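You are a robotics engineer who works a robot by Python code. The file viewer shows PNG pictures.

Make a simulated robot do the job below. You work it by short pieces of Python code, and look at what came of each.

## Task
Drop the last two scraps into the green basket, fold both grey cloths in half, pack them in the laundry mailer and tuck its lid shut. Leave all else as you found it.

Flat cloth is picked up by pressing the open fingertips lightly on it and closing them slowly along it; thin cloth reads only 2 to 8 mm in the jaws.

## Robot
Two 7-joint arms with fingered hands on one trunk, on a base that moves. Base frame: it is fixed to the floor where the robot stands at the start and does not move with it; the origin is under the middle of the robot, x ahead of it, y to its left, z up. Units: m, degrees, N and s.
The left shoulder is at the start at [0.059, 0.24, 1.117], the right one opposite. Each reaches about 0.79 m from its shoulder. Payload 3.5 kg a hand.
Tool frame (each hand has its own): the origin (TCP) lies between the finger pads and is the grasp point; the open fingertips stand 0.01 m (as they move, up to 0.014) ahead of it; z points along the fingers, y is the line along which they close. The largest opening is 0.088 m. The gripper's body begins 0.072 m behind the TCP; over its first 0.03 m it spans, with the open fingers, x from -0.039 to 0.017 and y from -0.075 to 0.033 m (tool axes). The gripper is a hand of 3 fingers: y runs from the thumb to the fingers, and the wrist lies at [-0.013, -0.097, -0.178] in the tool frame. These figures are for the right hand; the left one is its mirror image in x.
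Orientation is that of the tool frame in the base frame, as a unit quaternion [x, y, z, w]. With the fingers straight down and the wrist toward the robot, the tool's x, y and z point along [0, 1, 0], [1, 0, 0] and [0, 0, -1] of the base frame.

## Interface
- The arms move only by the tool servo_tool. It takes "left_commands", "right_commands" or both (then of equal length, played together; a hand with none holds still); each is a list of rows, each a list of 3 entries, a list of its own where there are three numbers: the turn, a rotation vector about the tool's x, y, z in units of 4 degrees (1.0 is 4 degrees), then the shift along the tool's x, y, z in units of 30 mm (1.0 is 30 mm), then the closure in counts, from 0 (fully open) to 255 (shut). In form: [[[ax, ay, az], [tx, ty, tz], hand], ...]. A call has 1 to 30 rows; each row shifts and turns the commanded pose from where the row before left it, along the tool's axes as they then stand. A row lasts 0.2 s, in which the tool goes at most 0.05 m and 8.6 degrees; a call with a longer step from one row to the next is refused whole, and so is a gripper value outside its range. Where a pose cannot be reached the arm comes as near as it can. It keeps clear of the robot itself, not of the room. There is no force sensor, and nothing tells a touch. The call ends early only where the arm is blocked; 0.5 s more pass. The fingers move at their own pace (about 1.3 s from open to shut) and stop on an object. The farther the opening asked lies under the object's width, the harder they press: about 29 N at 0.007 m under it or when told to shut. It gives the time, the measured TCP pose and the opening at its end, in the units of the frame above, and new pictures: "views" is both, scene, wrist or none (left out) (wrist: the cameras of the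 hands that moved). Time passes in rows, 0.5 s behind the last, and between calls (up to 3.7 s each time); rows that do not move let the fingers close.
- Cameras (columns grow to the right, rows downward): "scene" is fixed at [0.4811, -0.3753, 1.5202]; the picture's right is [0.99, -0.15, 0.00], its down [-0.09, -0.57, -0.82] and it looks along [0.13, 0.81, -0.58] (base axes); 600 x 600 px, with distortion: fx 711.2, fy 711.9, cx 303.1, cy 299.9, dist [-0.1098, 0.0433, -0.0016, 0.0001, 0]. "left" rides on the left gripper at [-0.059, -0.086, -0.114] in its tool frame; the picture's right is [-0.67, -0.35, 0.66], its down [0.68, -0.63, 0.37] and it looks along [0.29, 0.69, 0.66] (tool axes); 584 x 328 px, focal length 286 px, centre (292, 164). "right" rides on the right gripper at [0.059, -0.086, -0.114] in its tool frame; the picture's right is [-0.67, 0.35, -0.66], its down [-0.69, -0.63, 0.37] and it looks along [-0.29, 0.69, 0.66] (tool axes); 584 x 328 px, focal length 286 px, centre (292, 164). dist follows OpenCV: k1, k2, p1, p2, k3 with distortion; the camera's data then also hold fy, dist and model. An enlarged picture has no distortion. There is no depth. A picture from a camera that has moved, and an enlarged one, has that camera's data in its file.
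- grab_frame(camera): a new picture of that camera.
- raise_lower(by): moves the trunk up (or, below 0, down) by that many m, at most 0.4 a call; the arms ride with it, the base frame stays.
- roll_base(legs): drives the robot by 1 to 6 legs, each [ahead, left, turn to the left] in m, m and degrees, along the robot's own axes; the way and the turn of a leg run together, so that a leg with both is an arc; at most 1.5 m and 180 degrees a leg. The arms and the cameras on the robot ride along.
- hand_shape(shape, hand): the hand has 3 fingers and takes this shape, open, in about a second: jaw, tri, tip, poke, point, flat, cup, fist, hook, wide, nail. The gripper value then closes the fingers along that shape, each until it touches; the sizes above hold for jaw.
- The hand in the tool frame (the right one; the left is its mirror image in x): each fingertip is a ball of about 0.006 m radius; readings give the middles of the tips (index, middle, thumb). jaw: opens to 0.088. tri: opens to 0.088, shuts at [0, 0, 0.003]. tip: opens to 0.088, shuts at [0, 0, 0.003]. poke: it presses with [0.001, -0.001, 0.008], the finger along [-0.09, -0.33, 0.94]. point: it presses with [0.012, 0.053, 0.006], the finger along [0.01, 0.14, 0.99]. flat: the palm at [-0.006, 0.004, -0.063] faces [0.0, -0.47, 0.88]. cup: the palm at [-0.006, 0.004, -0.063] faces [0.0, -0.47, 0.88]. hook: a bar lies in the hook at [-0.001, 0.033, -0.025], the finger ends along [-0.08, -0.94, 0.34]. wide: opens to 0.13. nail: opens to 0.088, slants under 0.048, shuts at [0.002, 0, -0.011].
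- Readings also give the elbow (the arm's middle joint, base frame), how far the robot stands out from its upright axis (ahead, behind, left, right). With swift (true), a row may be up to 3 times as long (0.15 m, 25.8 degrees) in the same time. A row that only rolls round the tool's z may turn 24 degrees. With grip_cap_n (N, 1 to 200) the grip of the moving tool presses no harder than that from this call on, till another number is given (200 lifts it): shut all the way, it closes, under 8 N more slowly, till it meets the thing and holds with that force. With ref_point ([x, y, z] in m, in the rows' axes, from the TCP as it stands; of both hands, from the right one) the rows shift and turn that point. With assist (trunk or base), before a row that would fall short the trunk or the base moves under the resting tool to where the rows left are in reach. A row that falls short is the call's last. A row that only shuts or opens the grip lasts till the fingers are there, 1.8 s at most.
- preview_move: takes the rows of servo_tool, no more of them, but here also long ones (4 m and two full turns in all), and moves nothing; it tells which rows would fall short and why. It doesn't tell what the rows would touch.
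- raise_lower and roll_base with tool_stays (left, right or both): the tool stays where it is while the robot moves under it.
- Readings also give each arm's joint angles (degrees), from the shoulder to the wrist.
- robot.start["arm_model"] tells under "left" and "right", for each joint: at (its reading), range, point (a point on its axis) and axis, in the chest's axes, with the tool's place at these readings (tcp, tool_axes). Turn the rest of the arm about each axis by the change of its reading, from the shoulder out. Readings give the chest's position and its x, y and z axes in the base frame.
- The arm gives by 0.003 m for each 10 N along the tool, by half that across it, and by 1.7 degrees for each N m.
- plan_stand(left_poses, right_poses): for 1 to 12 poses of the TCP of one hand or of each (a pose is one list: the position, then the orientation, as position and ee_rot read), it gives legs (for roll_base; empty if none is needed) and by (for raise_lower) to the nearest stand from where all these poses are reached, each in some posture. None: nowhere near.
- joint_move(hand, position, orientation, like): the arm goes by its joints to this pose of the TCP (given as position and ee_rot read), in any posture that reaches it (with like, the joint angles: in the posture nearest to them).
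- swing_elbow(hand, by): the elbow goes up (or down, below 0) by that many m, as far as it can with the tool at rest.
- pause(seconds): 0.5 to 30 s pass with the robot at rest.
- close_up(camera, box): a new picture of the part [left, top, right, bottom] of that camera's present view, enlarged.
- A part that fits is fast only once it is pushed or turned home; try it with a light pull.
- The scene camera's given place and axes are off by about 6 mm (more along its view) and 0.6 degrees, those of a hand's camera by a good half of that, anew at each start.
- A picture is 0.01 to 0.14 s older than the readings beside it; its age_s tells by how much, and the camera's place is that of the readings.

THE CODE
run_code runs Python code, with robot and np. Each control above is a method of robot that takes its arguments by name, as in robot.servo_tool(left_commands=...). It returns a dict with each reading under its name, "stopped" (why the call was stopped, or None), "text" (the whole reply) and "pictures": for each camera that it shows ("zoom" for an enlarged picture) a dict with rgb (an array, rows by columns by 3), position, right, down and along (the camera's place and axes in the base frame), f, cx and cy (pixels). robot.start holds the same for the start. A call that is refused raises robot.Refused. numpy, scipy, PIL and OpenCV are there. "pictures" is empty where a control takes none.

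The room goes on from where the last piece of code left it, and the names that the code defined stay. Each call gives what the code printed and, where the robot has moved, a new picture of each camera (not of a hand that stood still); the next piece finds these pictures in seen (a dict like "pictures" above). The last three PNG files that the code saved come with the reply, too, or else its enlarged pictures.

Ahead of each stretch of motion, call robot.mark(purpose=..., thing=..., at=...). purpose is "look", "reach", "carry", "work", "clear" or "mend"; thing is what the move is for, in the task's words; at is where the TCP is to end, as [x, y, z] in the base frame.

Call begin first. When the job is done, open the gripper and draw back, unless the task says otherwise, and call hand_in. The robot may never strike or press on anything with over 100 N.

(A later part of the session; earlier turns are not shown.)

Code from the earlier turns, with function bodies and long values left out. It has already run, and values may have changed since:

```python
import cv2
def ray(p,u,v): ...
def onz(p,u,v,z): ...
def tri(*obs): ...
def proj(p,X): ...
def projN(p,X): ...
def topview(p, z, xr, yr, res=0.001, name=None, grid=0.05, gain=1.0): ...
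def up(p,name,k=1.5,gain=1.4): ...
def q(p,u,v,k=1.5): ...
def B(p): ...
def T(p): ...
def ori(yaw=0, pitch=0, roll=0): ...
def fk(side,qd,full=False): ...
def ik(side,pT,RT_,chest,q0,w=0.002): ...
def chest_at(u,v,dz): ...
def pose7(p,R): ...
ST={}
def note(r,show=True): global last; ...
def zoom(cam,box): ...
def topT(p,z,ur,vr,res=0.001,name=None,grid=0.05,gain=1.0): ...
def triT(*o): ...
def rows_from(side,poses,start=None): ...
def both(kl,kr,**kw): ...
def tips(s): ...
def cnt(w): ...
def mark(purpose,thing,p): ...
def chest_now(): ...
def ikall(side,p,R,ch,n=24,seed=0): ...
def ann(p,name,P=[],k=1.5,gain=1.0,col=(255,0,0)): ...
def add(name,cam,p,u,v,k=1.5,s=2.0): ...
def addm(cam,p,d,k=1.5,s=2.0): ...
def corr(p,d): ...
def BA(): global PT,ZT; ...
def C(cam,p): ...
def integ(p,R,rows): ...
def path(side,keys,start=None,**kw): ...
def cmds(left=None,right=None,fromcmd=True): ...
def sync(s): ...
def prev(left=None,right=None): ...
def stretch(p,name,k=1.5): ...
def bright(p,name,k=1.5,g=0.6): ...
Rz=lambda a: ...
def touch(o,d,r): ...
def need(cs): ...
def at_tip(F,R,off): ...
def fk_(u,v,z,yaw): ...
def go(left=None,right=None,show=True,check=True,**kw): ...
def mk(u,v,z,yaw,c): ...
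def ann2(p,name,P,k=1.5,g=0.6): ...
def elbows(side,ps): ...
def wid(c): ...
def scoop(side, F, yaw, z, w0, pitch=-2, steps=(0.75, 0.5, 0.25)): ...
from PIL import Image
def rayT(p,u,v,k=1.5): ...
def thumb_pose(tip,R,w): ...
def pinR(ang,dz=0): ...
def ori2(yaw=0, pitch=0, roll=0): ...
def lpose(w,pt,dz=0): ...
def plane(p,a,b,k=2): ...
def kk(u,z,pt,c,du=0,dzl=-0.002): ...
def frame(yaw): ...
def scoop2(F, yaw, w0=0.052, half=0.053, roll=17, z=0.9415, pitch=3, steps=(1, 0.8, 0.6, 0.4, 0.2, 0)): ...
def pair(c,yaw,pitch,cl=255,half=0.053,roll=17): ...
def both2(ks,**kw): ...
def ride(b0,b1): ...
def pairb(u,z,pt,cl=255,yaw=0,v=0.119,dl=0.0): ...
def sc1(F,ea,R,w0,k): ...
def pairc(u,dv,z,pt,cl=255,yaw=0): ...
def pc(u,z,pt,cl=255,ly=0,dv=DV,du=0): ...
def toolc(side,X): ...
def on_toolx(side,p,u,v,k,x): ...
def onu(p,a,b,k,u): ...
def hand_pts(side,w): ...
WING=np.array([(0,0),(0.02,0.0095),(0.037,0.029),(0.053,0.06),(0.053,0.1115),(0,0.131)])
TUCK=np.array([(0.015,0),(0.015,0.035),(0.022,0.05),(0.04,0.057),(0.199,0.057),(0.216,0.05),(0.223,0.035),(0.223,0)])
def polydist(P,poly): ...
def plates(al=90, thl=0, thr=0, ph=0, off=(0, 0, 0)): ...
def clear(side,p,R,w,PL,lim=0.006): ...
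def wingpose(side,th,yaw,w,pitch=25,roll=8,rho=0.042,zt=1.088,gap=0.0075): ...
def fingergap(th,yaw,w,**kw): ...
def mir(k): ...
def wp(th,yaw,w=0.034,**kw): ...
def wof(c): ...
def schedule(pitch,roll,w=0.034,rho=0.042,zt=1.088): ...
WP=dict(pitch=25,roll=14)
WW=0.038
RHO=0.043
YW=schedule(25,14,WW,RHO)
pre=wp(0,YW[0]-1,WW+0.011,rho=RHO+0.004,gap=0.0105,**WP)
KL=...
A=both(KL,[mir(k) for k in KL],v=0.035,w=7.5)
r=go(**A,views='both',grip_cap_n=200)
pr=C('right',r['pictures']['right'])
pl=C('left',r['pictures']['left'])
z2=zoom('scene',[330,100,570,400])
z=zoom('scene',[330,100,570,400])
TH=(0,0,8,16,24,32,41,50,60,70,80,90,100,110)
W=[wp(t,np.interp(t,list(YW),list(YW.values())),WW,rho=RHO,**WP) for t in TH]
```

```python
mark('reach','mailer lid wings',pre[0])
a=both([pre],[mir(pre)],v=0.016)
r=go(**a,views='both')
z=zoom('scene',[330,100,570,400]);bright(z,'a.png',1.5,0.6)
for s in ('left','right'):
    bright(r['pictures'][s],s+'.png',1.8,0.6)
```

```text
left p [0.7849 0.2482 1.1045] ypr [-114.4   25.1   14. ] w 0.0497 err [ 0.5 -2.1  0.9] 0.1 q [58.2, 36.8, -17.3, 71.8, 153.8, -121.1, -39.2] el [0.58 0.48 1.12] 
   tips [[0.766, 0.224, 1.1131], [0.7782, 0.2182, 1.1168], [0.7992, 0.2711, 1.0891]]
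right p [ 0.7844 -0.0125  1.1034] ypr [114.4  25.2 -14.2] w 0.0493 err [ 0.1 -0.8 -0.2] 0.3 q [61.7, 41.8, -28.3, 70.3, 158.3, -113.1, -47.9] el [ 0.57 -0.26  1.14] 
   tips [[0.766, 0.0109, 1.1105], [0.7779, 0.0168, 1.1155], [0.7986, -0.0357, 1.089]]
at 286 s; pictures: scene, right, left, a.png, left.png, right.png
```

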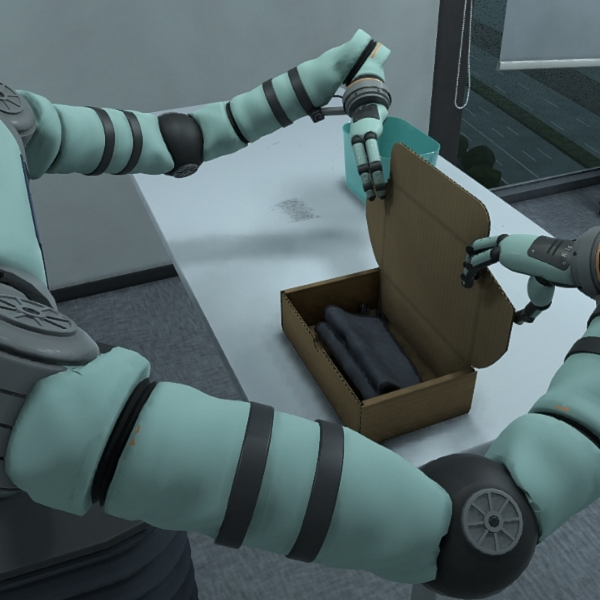

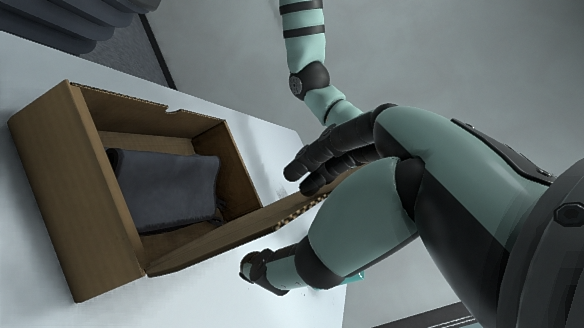

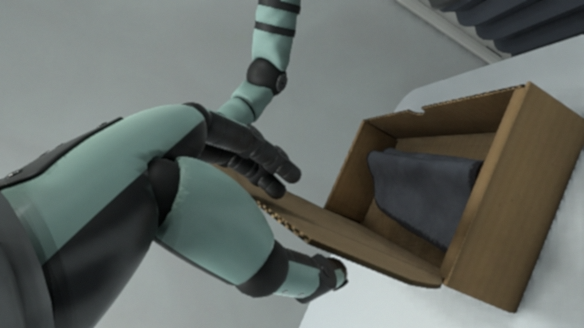

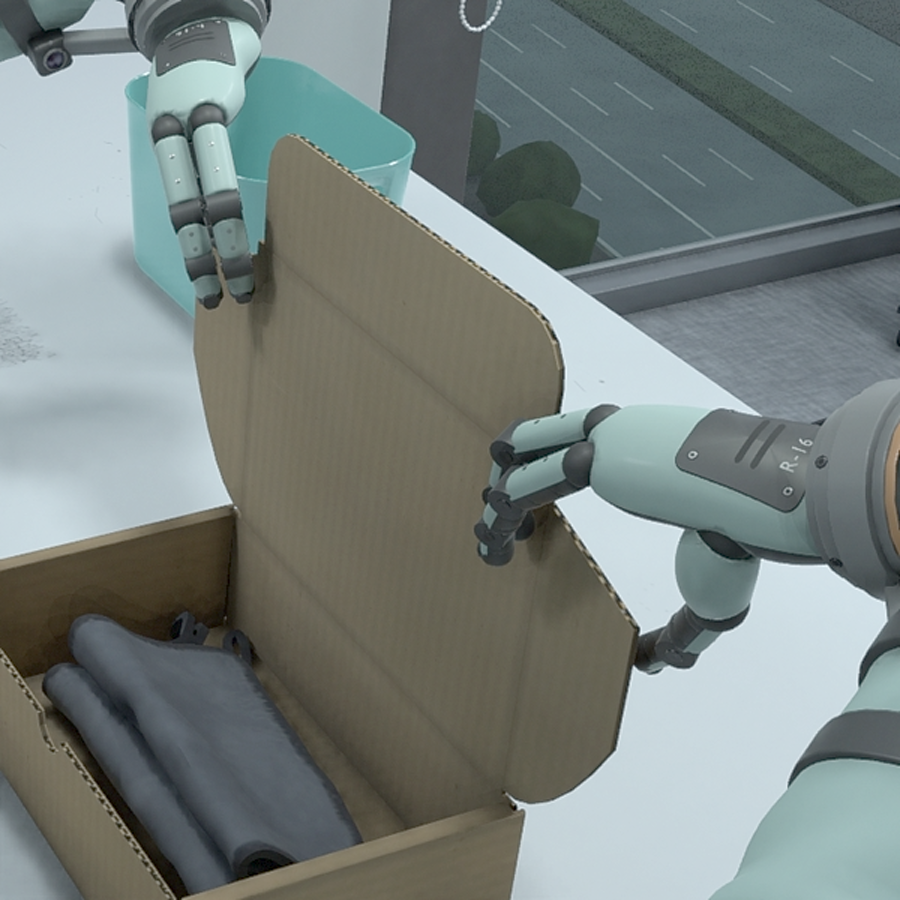

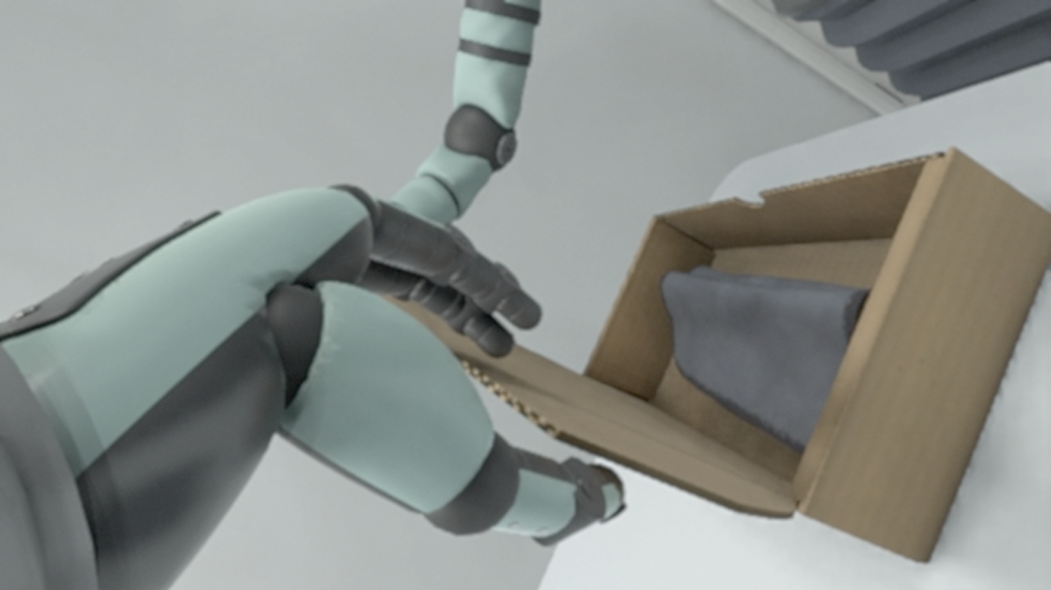

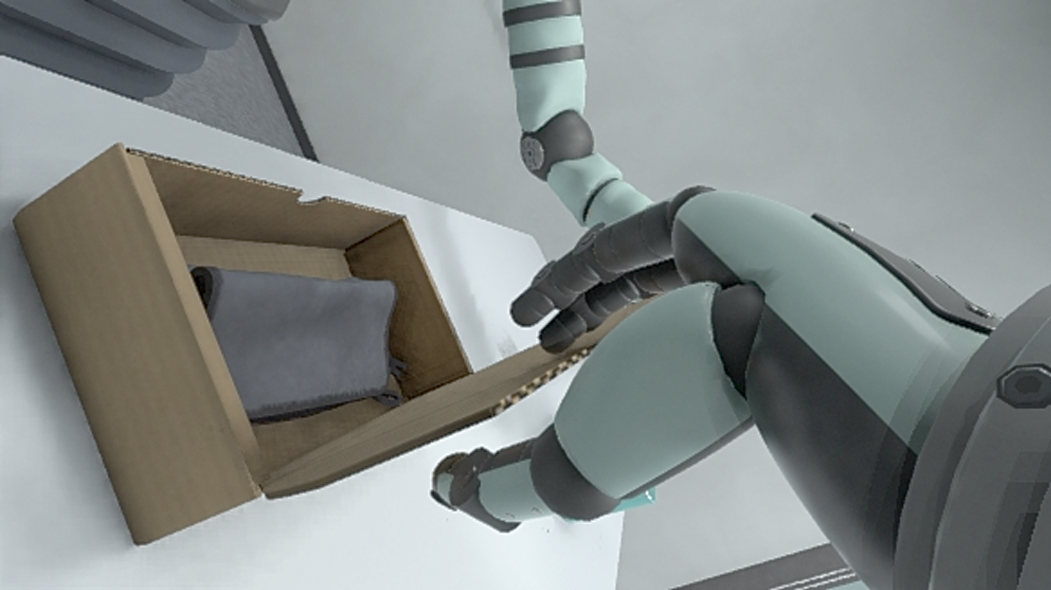

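```python
def offs(k,d): return (k[0]+np.array(d),k[1],k[2])
OL=(-0.0005,0.002,-0.001);OR=(0,0.0008,0)
mark('work','mailer lid wings',W[-1][0])
L=[offs(k,OL) for k in W];Rr=[offs(mir(k),OR) for k in W]
print(prev(L,Rr))
r=go(L[:8],Rr[:8],views='both')
z=zoom('scene',[330,100,570,400]);bright(z,'a.png',1.5,0.6)
for s in ('left','right'):
    bright(r['pictures'][s],s+'.png',1.8,0.6)
```

```text
True
left p [0.7639 0.2392 1.0994] ypr [-68.3  25.   13.9] w 0.0295 err [-1.2 -0.7 -0.9] 0.4 q [36.9, 38.0, -8.3, 114.1, 99.3, -83.7, -6.9] el [0.5  0.52 1.04] 
   tips [[0.7631, 0.2243, 1.1022], [0.7777, 0.2238, 1.1087], [0.7617, 0.2531, 1.092]]
right p [0.766  0.0015 1.1018] ypr [ 68.5  24.9 -14.1] w 0.0291 err [0.4 0.1 0.5] 0.3 q [43.0, 52.4, -22.8, 113.3, 100.7, -63.9, -10.6] el [ 0.5  -0.33  1.1 ] 
   tips [[0.7667, 0.021, 1.1057], [0.7798, 0.0156, 1.1095], [0.7628, -0.0171, 1.0921]]
at 288 s; pictures: scene, right, left, a.png, left.png, right.png
```

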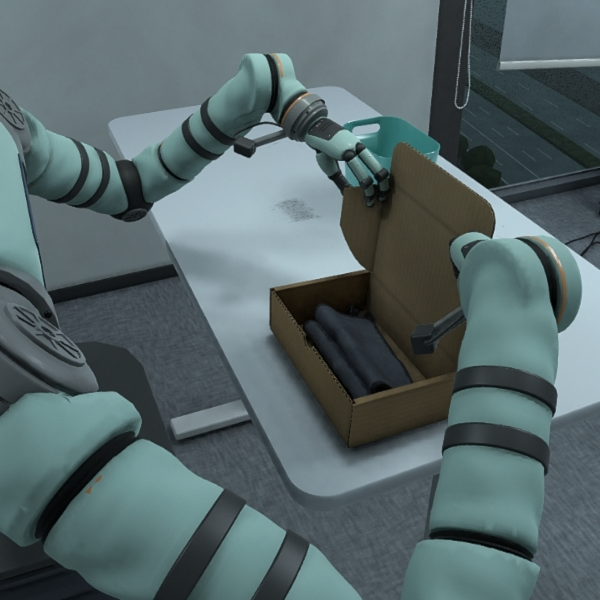

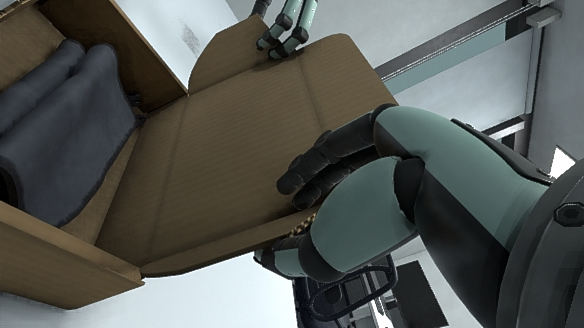

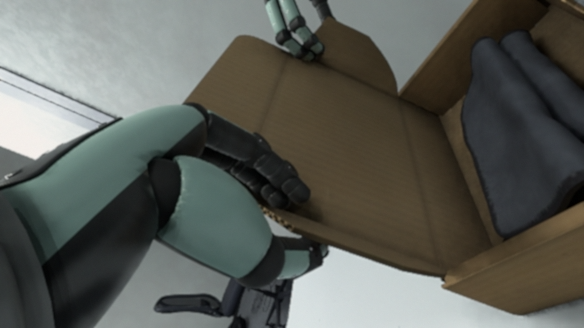

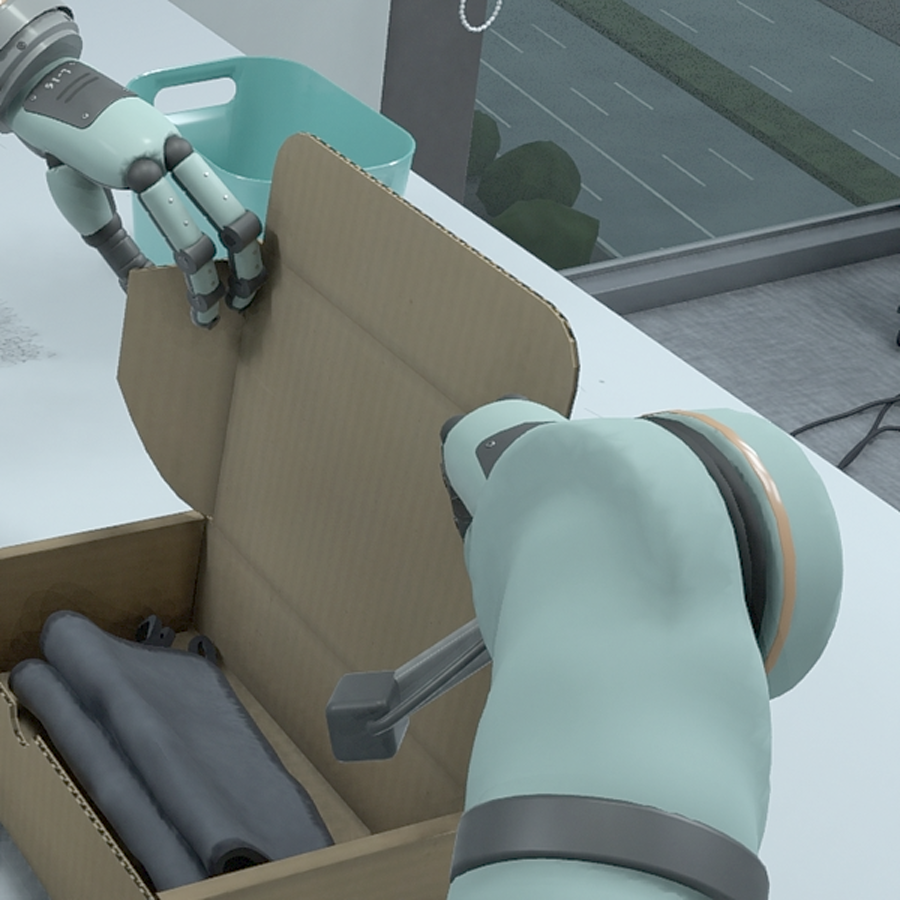

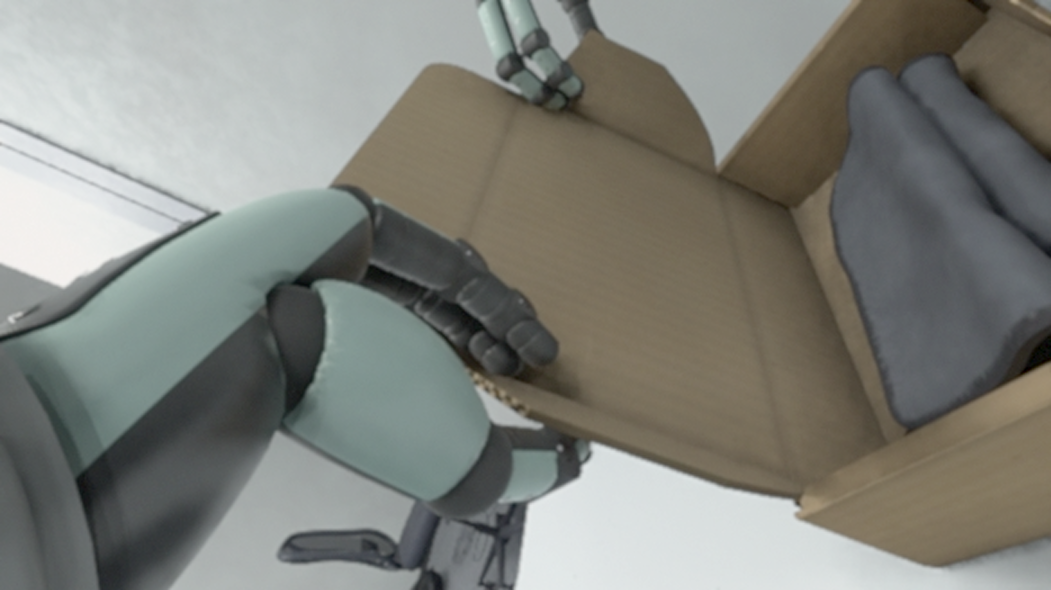

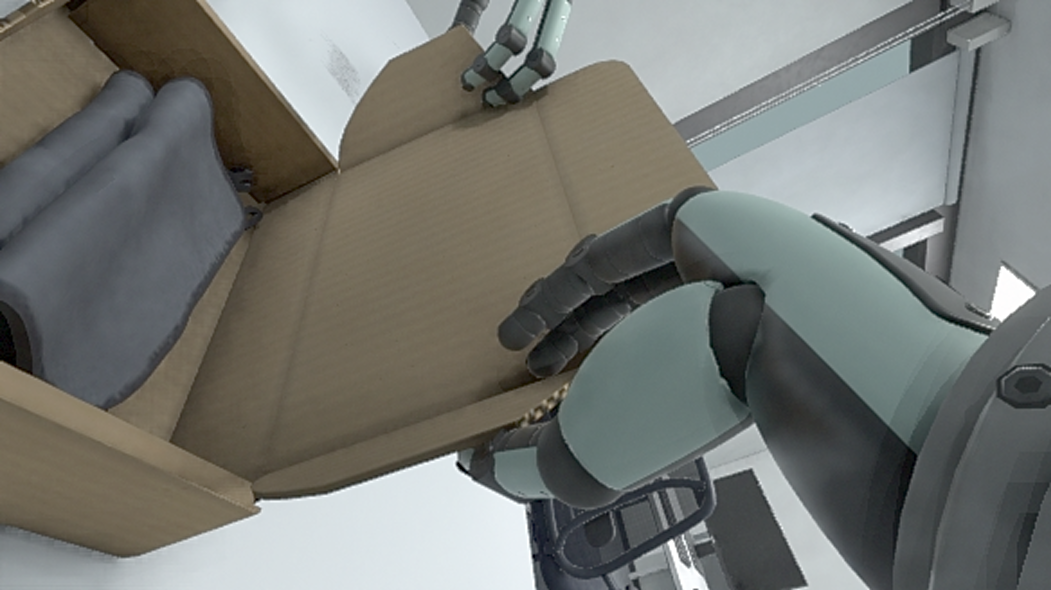

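```python
zs=zoom('scene',[250,240,470,460]);bright(zs,'a.png',1.5,0.5)
zl=zoom('left',[250,0,584,328]);bright(zl,'left.png',1.5,0.6)
zr=zoom('right',[0,0,334,328]);bright(zr,'right.png',1.5,0.6)
print(zl['rgb'].shape,ST['left']['tips'],ST['right']['tips'])
print(last['text'])
```

```text
(328, 584, 3) [[-0.0054  0.014   0.0019]
 [ 0.0091  0.0207  0.0016]
 [ 0.0013 -0.0158  0.0014]] [[ 0.0053  0.0189  0.0029]
 [-0.0094  0.0188  0.0026]
 [-0.0014 -0.0211  0.0016]]
time: 287.9
left_position: [0.6855, 0.4133, 1.0994]
left_ee_rot: [0.931, 0.27, 0.178, 0.169]
left_width: 0.0295
left_shape: jaw
left_fingertips: [[-0.0054, 0.014, 0.0019], [0.0091, 0.0207, 0.0016], [0.0013, -0.0158, 0.0014]]
left_joint angles: [36.9, 38.0, -8.3, 114.1, 99.3, -83.7, -6.9]
left_elbow: [0.3647, 0.6246, 1.0439]
right_position: [0.7438, 0.1829, 1.1018]
right_ee_rot: [0.04, 0.969, 0.205, 0.134]
right_width: 0.0291
right_shape: jaw
right_fingertips: [[0.0053, 0.0189, 0.0029], [-0.0094, 0.0188, 0.0026], [-0.0014, -0.0211, 0.0016]]
right_joint angles: [43.0, 52.4, -22.8, 113.3, 100.7, -63.9, -10.6]
right_elbow: [0.5605, -0.2014, 1.1016]
left joints allow a turn about the tool's z of: [240.0, -120.0]
right joints allow a turn about the tool's z of: [110.0, -240.0]
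trunk travel left (down, up): [-0.3, 0.155]
robot x, y, heading: [0.2397, 0.1797, 13.2]
stands out: [0.515, 0.264, 0.474, 0.523]
chest position: [0.232, 0.1786, 1.225]
chest axes: [[0.9712, 0.2286, -0.0672], [-0.2291, 0.9734, 0.0001], [0.0655, 0.0153, 0.9977]]
at 288 s; pictures: a.png, left.png, right.png
```

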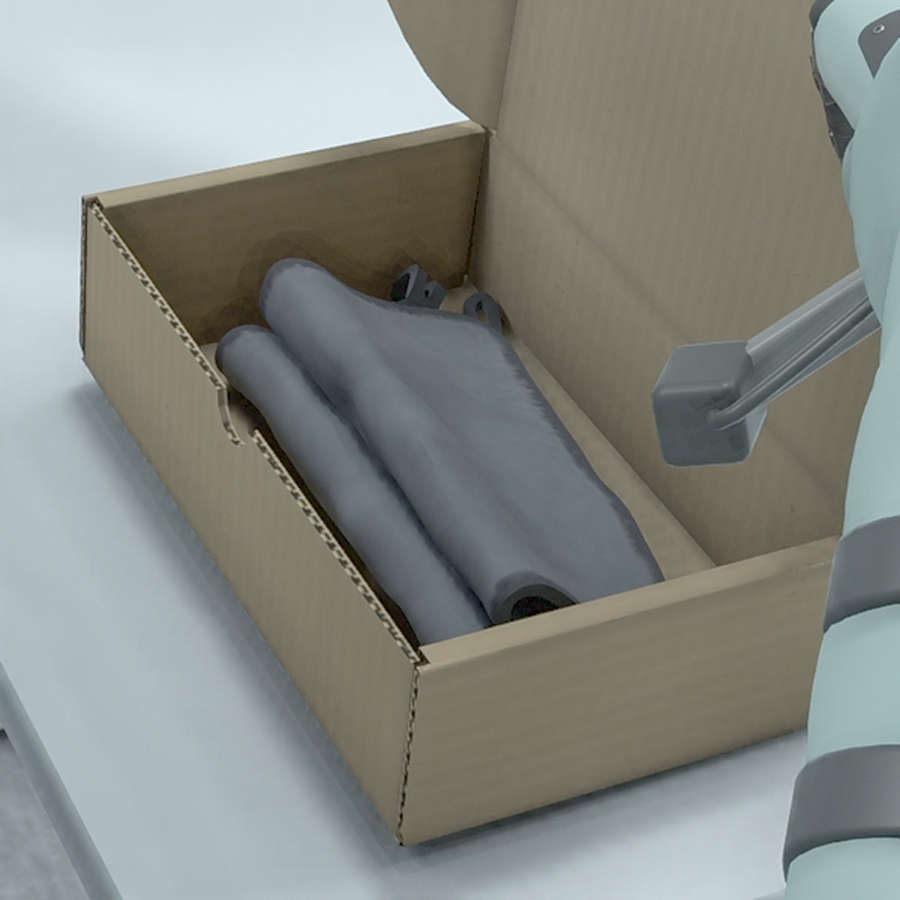

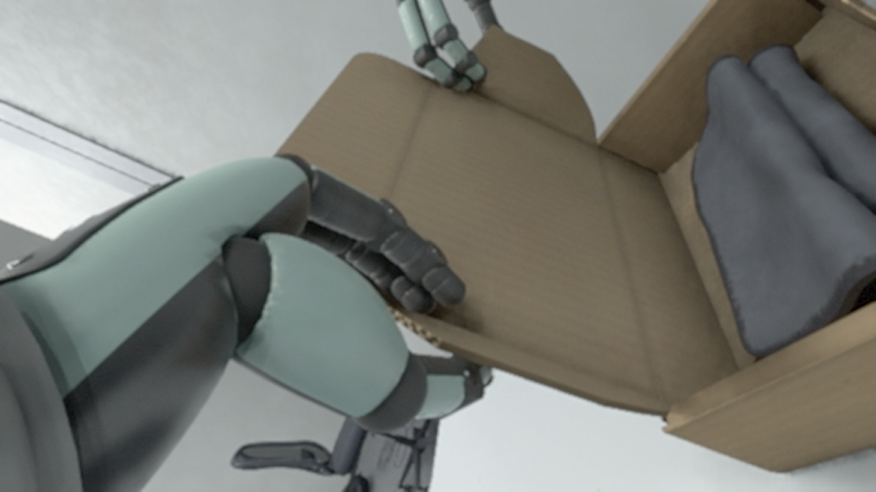

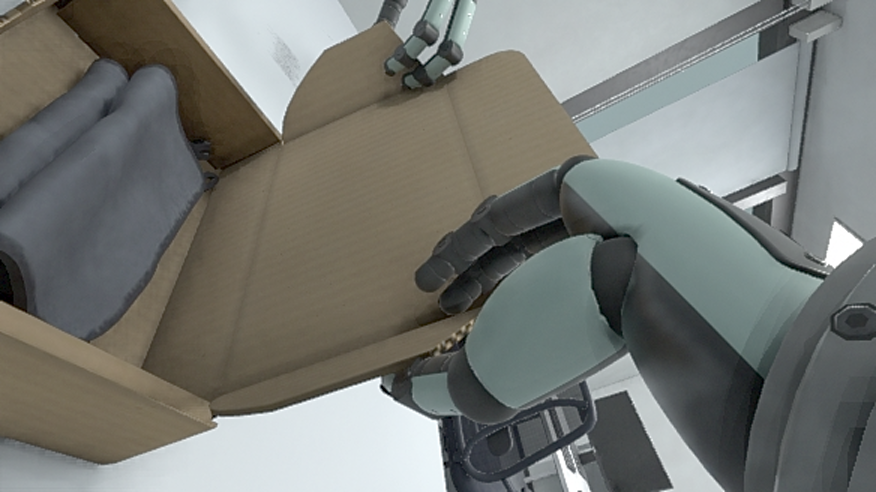

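```python
zt=zoom('scene',[330,100,570,400])
print('hinge L',triT(q(zs,487,128),q(zr,282,143)))
print('hinge R',triT(q(zl,598,143),q(zr,212,412)))
print('wingL outer low',triT(q(zt,118,377),q(zr,326,49)))
print('wingL outer top',triT(q(zt,130,269),q(zr,386,21)))
print('tuckL corner',triT(q(zt,302,134),q(zr,520,52)))
for nm,(a,b) in {'FLtop':(83,197),'FRtop':(415,662)}.items(): 
    o,e=rayT(zs,a,b);print(nm,(o+e*(0.994-o[2])/e[2]).round(4), 'at v', (o+e*((0.241 if 'L' in nm else 0.002)-o[1])/e[1]).round(4))
for nm,(a,b) in {'FLbot':(83,358),'FRbot':(401,844)}.items(): 
    o,e=rayT(zs,a,b);print(nm,(o+e*(0.929-o[2])/e[2]).round(4),'at v', (o+e*((0.241 if 'L' in nm else 0.002)-o[1])/e[1]).round(4))
def proj(p,X):
    D=B(X)-np.array(p['position']);a=D@np.array(p['along'])
    return np.array([p['cx']+p['f']*(D@np.array(p['right']))/a,p['cy']+p['f']*(D@np.array(p['down']))/a])
def overlay(p,PL,name,k=1.5,g=0.6,keys=None):
    im=(p['rgb'].astype(float)/255)**g*255
    im=cv2.resize(im.astype(np.uint8),None,fx=k,fy=k,interpolation=cv2.INTER_CUBIC)
    for nm,(o,e1,e2,poly) in PL.items():
        if keys and nm not in keys: continue
        P=np.array([(proj(p,o+e1*a+e2*b)+0.5)*k-0.5 for a,b in poly])
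        cv2.polylines(im,[np.round(P).astype(np.int32)],True,(255,0,0),1,cv2.LINE_AA)
    Image.fromarray(im).save(name)
PL=plates(96,48,48,0,off=(-0.012,0,0))
overlay(zt,PL,'a.png');overlay(zl,PL,'left.png');overlay(zr,PL,'right.png')
```

```text
hinge L (array([0.781 , 0.249 , 0.9875]), [0.0002, 0.0002])
hinge R (array([0.7713, 0.0061, 0.995 ]), [0.0007, 0.0007])
wingL outer low (array([0.7418, 0.2669, 1.061 ]), [0.0001, 0.0001])
wingL outer top (array([0.7482, 0.2711, 1.1116]), [0.0004, 0.0004])
tuckL corner (array([0.7949, 0.2126, 1.189 ]), [0.0009, 0.0009])
FLtop [0.6362 0.2537 0.994 ] at v [0.6317 0.241  1.0031]
FRtop [0.6408 0.0155 0.994 ] at v [0.6336 0.002  1.0084]
FLbot [0.6341 0.2532 0.929 ] at v [0.6299 0.241  0.9389]
FRbot [0.6381 0.0129 0.929 ] at v [0.6323 0.002  0.9421]
at 288 s; pictures: a.png, left.png, right.png
```

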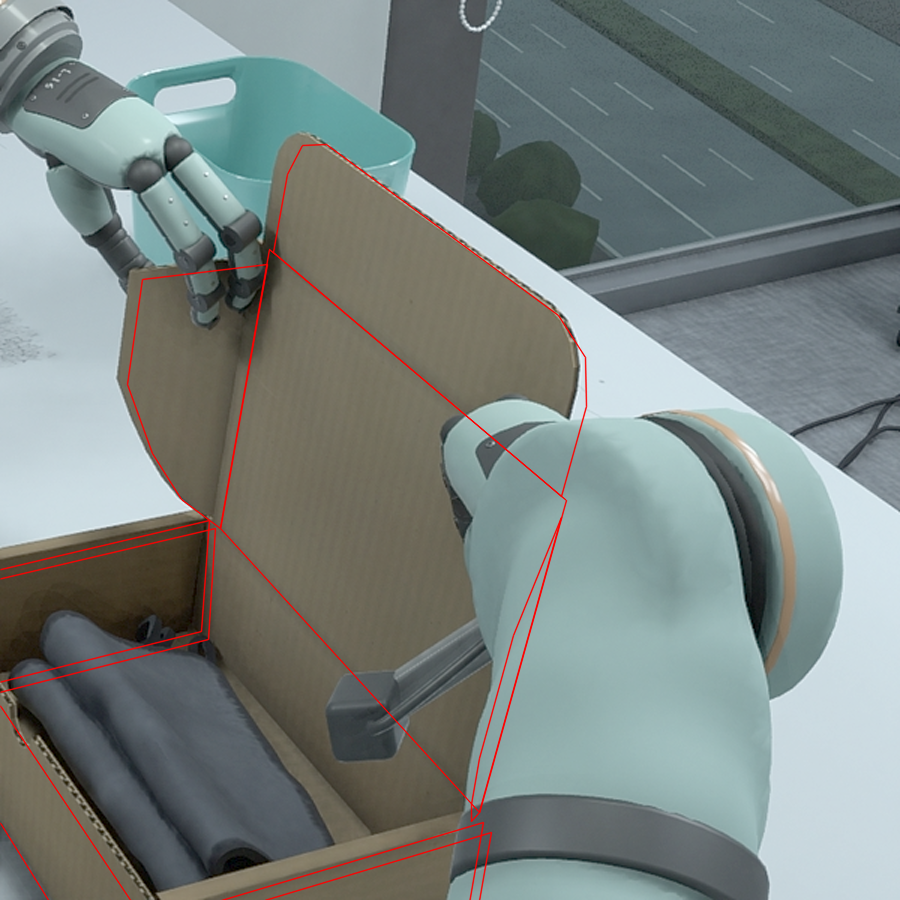

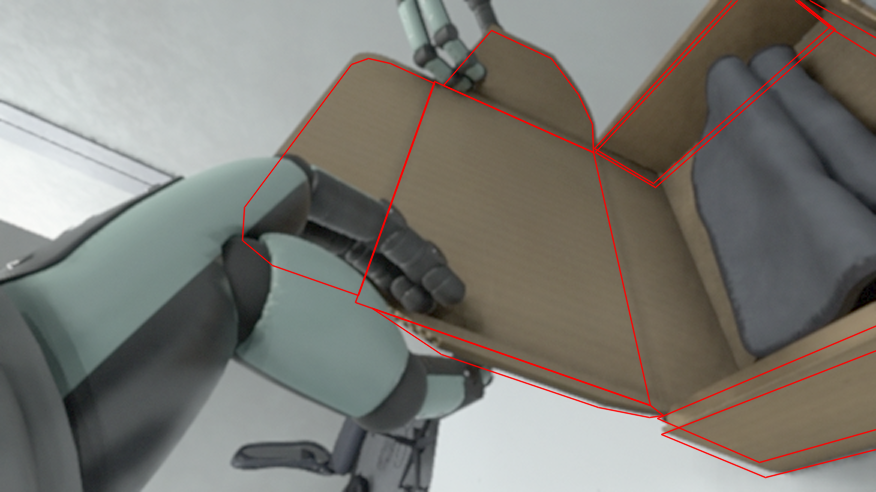

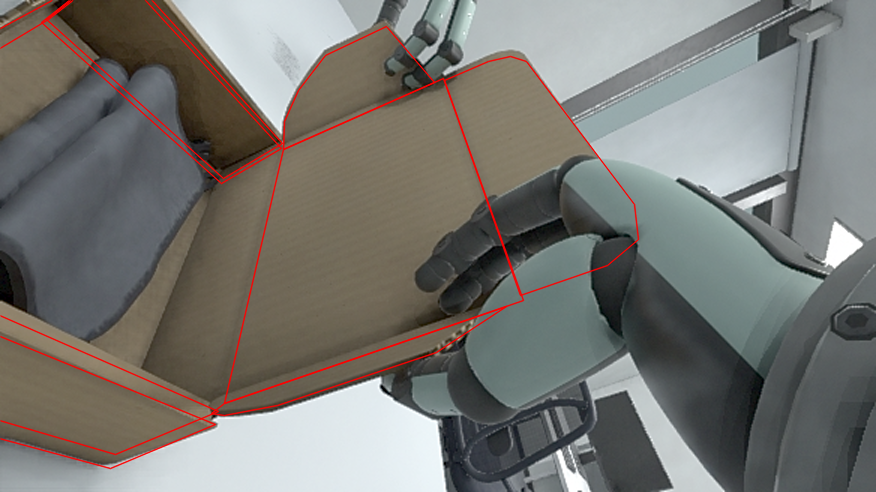

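```python
r=go(L[8:11],Rr[8:11],views='both')
zt=zoom('scene',[250,100,570,470]);bright(zt,'a.png',1.5,0.6)
PL=plates(96,80,80,0,off=(-0.012,0,0))
for s in ('left','right'):
    overlay(r['pictures'][s],PL,s+'.png',1.8,keys=['lid','wl','wr'])
print(ST['left']['tips'],ST['right']['tips'])
```

```text
left p [0.7588 0.2254 1.1013] ypr [-50.1  25.2  13.9] w 0.0268 err [-0.1  1.3  1. ] 0.2 q [35.8, 34.9, -12.7, 125.8, 74.2, -86.5, 19.7] el [0.5  0.5  1.03] 
   tips [[0.767, 0.2077, 1.1044], [0.7771, 0.2162, 1.1083], [0.7515, 0.2438, 1.0908]]
right p [0.7588 0.016  1.1002] ypr [ 50.3  25.  -14.1] w 0.0298 err [-0.5 -1.2 -1.1] 0.1 q [43.2, 50.5, -26.7, 125.0, 71.2, -68.6, 25.4] el [ 0.5  -0.32  1.1 ] 
   tips [[0.7656, 0.0343, 1.1041], [0.7769, 0.0248, 1.1072], [0.75, -0.0033, 1.0904]]
[[-0.0041  0.0189  0.0042]
 [ 0.0096  0.0191  0.0036]
 [ 0.0035 -0.022   0.0026]] [[ 0.0053  0.0189  0.0029]
 [-0.0098  0.0186  0.0034]
 [-0.003  -0.0232  0.0012]]
at 289 s; pictures: scene, right, left, a.png, left.png, right.png
```

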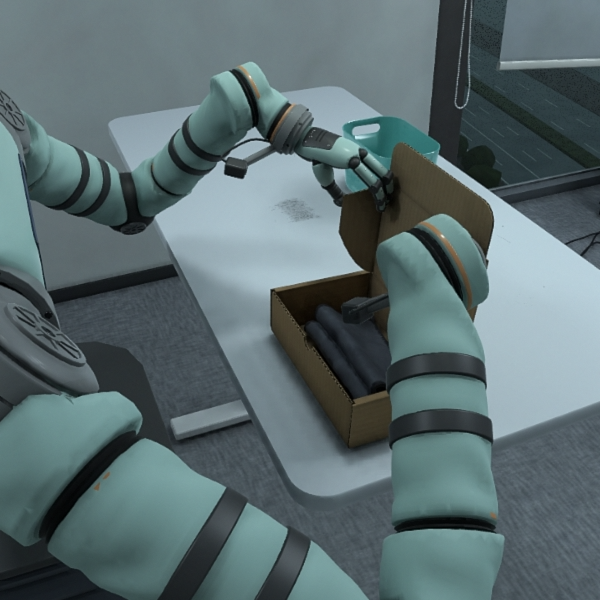

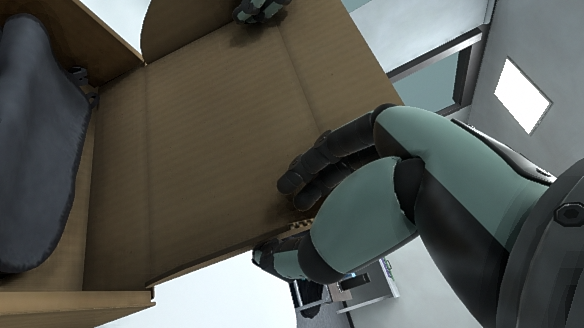

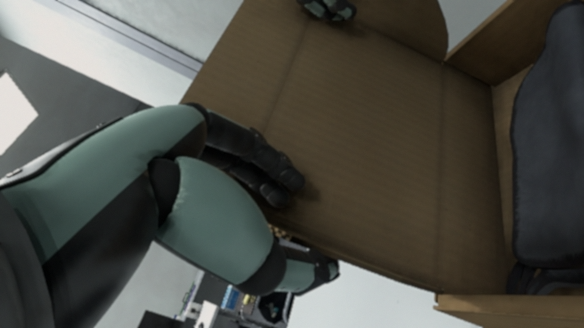

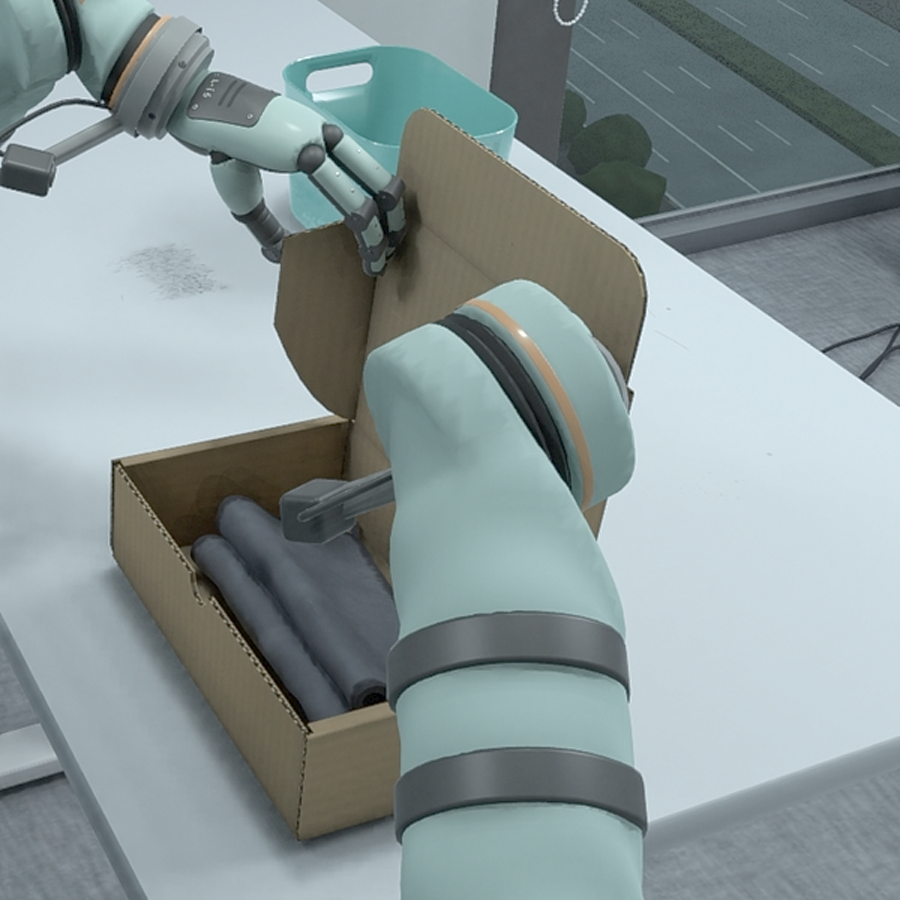

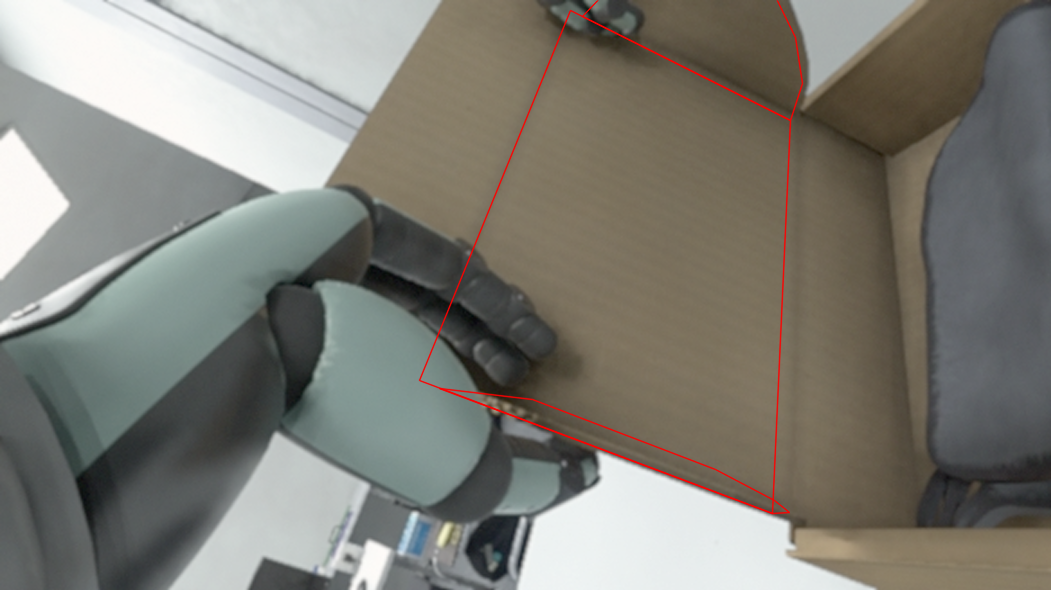

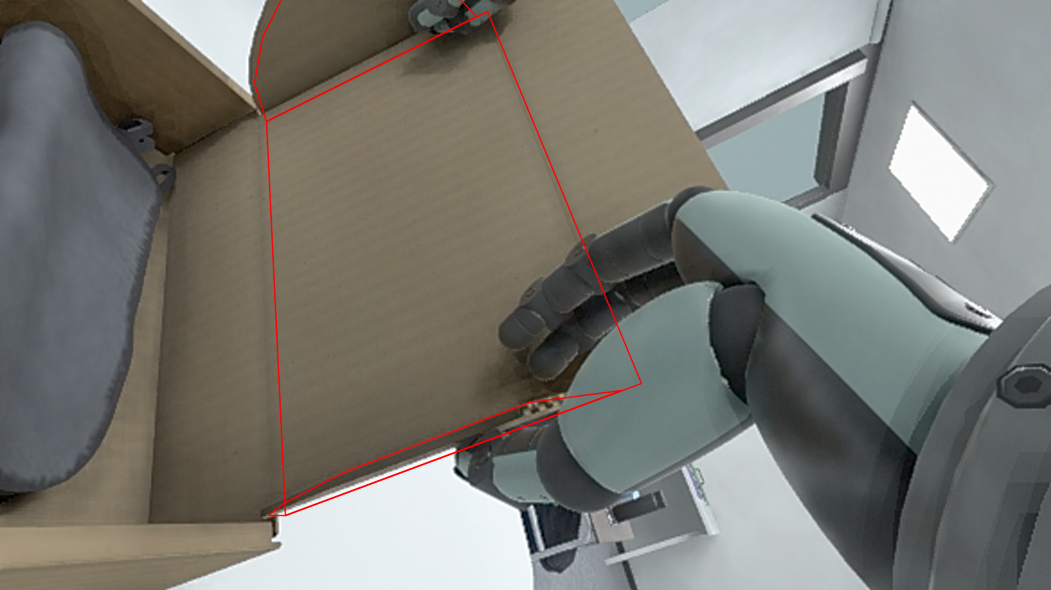

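```python
r=go(L[11:],Rr[11:],views='both')
zt=zoom('scene',[250,100,570,470]);bright(zt,'a.png',1.5,0.6)
PL=plates(95,105,105,0,off=(-0.011,0.001,0))
for s in ('left','right'):
    overlay(r['pictures'][s],PL,s+'.png',1.8,keys=['lid','wl','wr'])
print(ST['left']['tips'],ST['right']['tips'])
```

```text
left p [0.7568 0.2019 1.1   ] ypr [-47.   25.3  14. ] w 0.04 err [-1.1 -0.3 -0.3] 0.4 q [37.7, 31.6, -16.9, 126.8, 67.1, -89.3, 26.5] el [0.51 0.48 1.03] 
   tips [[0.7693, 0.1795, 1.1059], [0.7798, 0.1882, 1.1101], [0.7431, 0.2196, 1.0854]]
right p [0.7571 0.0371 1.1024] ypr [ 47.2  25.  -14. ] w 0.0401 err [-1.3 -2.   1.1] 0.1 q [45.7, 46.2, -29.8, 126.1, 64.8, -74.4, 34.4] el [ 0.52 -0.3   1.09] 
   tips [[0.7687, 0.0585, 1.1086], [0.7787, 0.051, 1.113], [0.7432, 0.0162, 1.089]]
[[-0.0045  0.0256  0.0041]
 [ 0.0097  0.0266  0.0038]
 [-0.0016 -0.0265  0.0037]] [[ 0.0044  0.0245  0.0032]
 [-0.0088  0.0262  0.0026]
 [-0.0006 -0.0284  0.0022]]
at 291 s; pictures: scene, right, left, a.png, left.png, right.png
```

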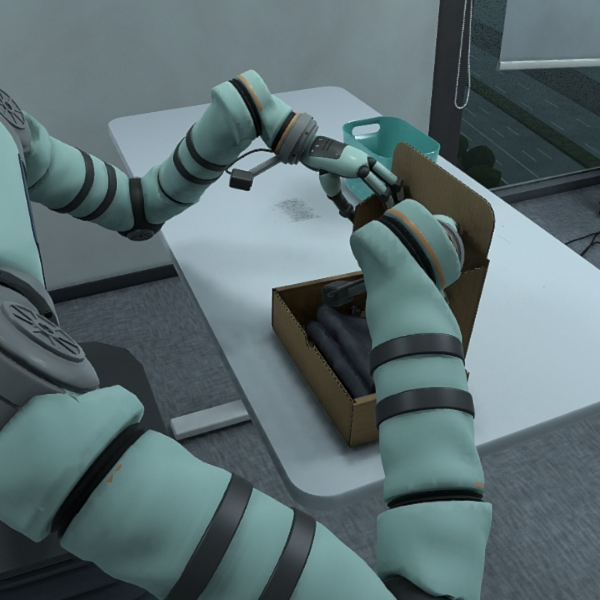

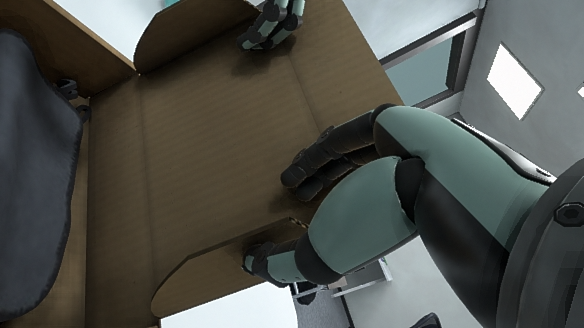

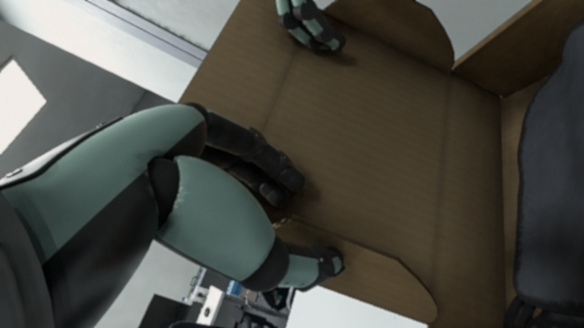

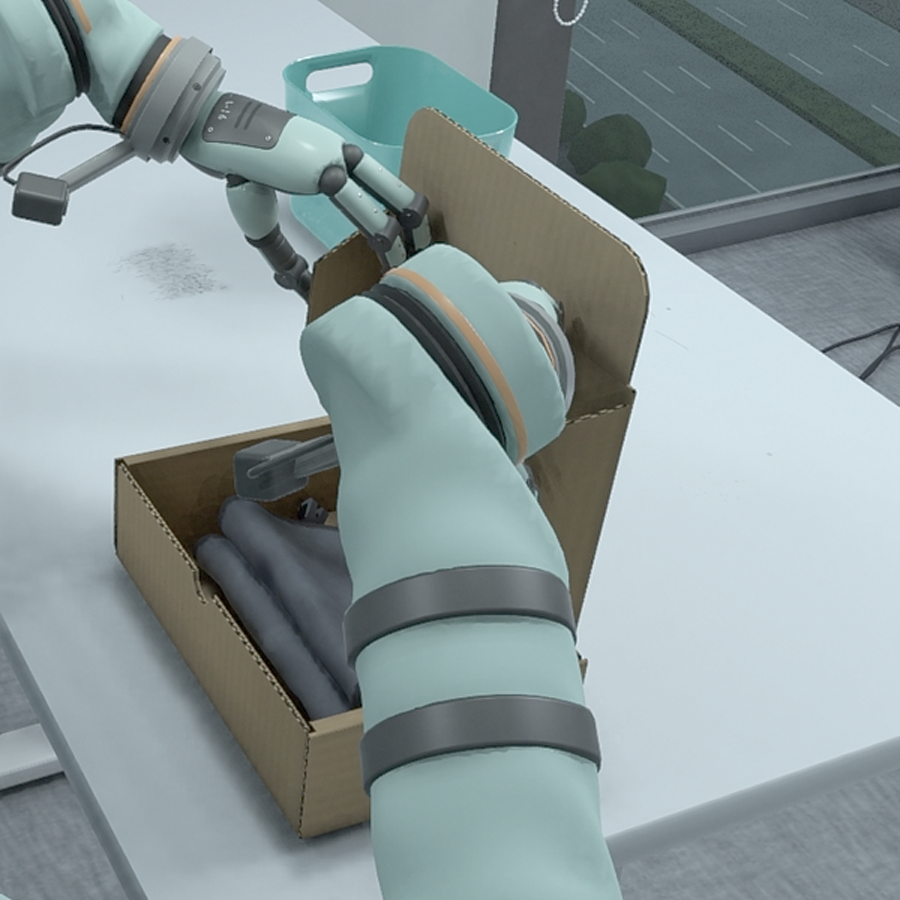

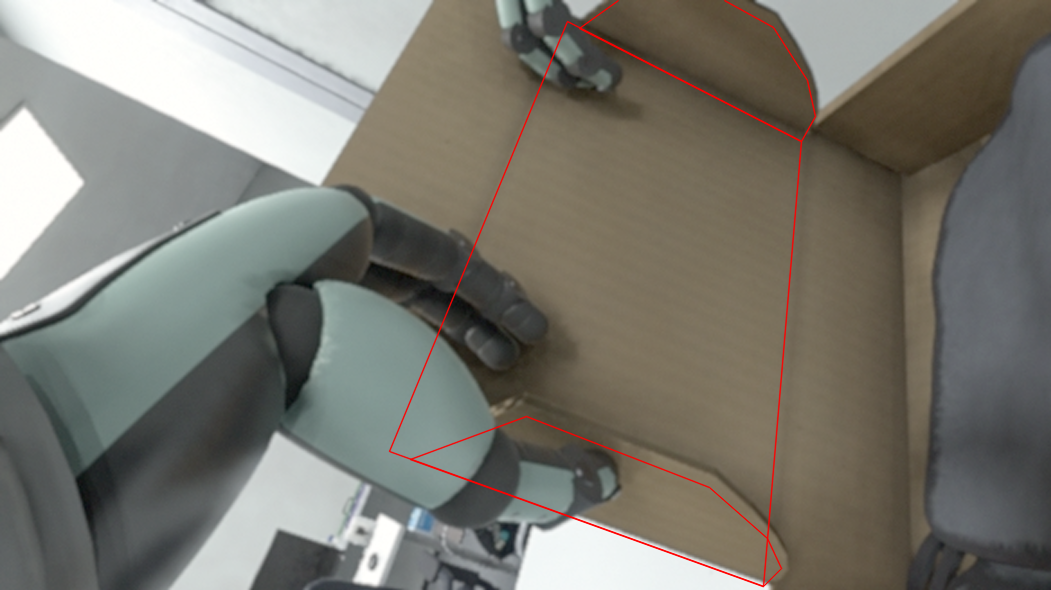

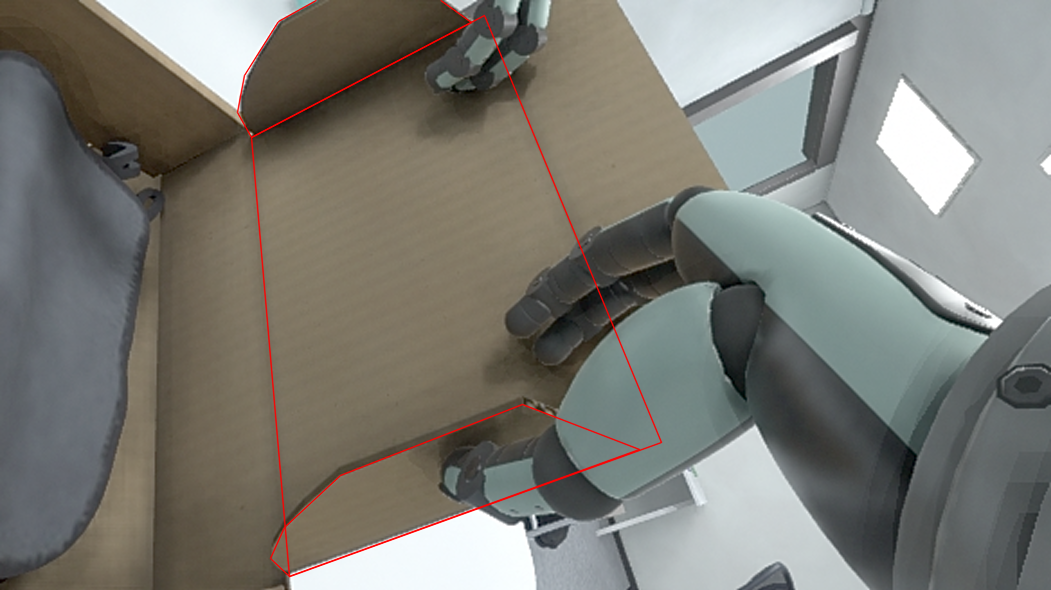

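```python
def wk(t,w=0.042,du=-0.002):
    k=wp(t,np.interp(t,[60,75,90,120],[-54,-50,-47,-47]),w,rho=RHO,**WP);return offs(k,(du,0,0))
U=[wk(t) for t in (100,90,80,70)]
for t,k in zip((100,90,80,70),U): print(t,k[0].round(4),clear('left',k[0],k[1],0.042,plates(95,t,t,0,off=(-0.011,0,0))))
mark('clear','mailer lid wings',U[-1][0])
r=go([offs(k,OL) for k in U],[offs(mir(k),OR) for k in U],views='both')
zt=zoom('scene',[250,100,570,470]);bright(zt,'a.png',1.5,0.6)
PL=plates(95,80,80,0,off=(-0.011,0.001,0))
for s in ('left','right'):
    overlay(r['pictures'][s],PL,s+'.png',1.8,keys=['lid','wl','wr'])
print(ST['left']['tips'],ST['right']['tips'])
```

```text
100 [0.7569 0.2064 1.1021] {'mid17-lid': 1.1, 'mid11-tuck': 2.7, 'thb17-wl': -0.2}
90 [0.7576 0.214  1.1021] {'mid17-lid': 0.5, 'mid11-tuck': 2.1, 'thb17-wl': 0.0}
80 [0.7588 0.2208 1.1021] {'mid17-lid': -0.3, 'mid11-tuck': 1.6, 'thb17-wl': 0.2}
70 [0.7612 0.2272 1.1021] {'mid17-lid': -2.0, 'mid11-tuck': 0.3, 'thb17-wl': 0.4}
left p [0.759  0.2284 1.099 ] ypr [-51.   25.2  13.9] w 0.0415 err [-1.7 -0.8 -2.1] 0.3 q [35.5, 35.4, -12.1, 125.0, 75.6, -85.5, 17.5] el [0.5  0.5  1.03] 
   tips [[0.7698, 0.2042, 1.1059], [0.7814, 0.2135, 1.11], [0.7464, 0.2489, 1.0859]]
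right p [0.761  0.0116 1.1007] ypr [ 51.2  25.1 -13.8] w 0.0423 err [-0.2 -0.5 -1.4] 0.3 q [42.7, 50.7, -25.9, 124.0, 73.0, -67.6, 22.6] el [ 0.5  -0.32  1.1 ] 
   tips [[0.7714, 0.0363, 1.108], [0.783, 0.0269, 1.1116], [0.7475, -0.0083, 1.0867]]
[[-0.005   0.0267  0.0034]
 [ 0.0104  0.027   0.003 ]
 [-0.0002 -0.0273  0.002 ]] [[ 0.0054  0.0271  0.0029]
 [-0.01    0.027   0.0029]
 [ 0.0015 -0.0277  0.0026]]
at 292 s; pictures: scene, right, left, a.png, left.png, right.png
```

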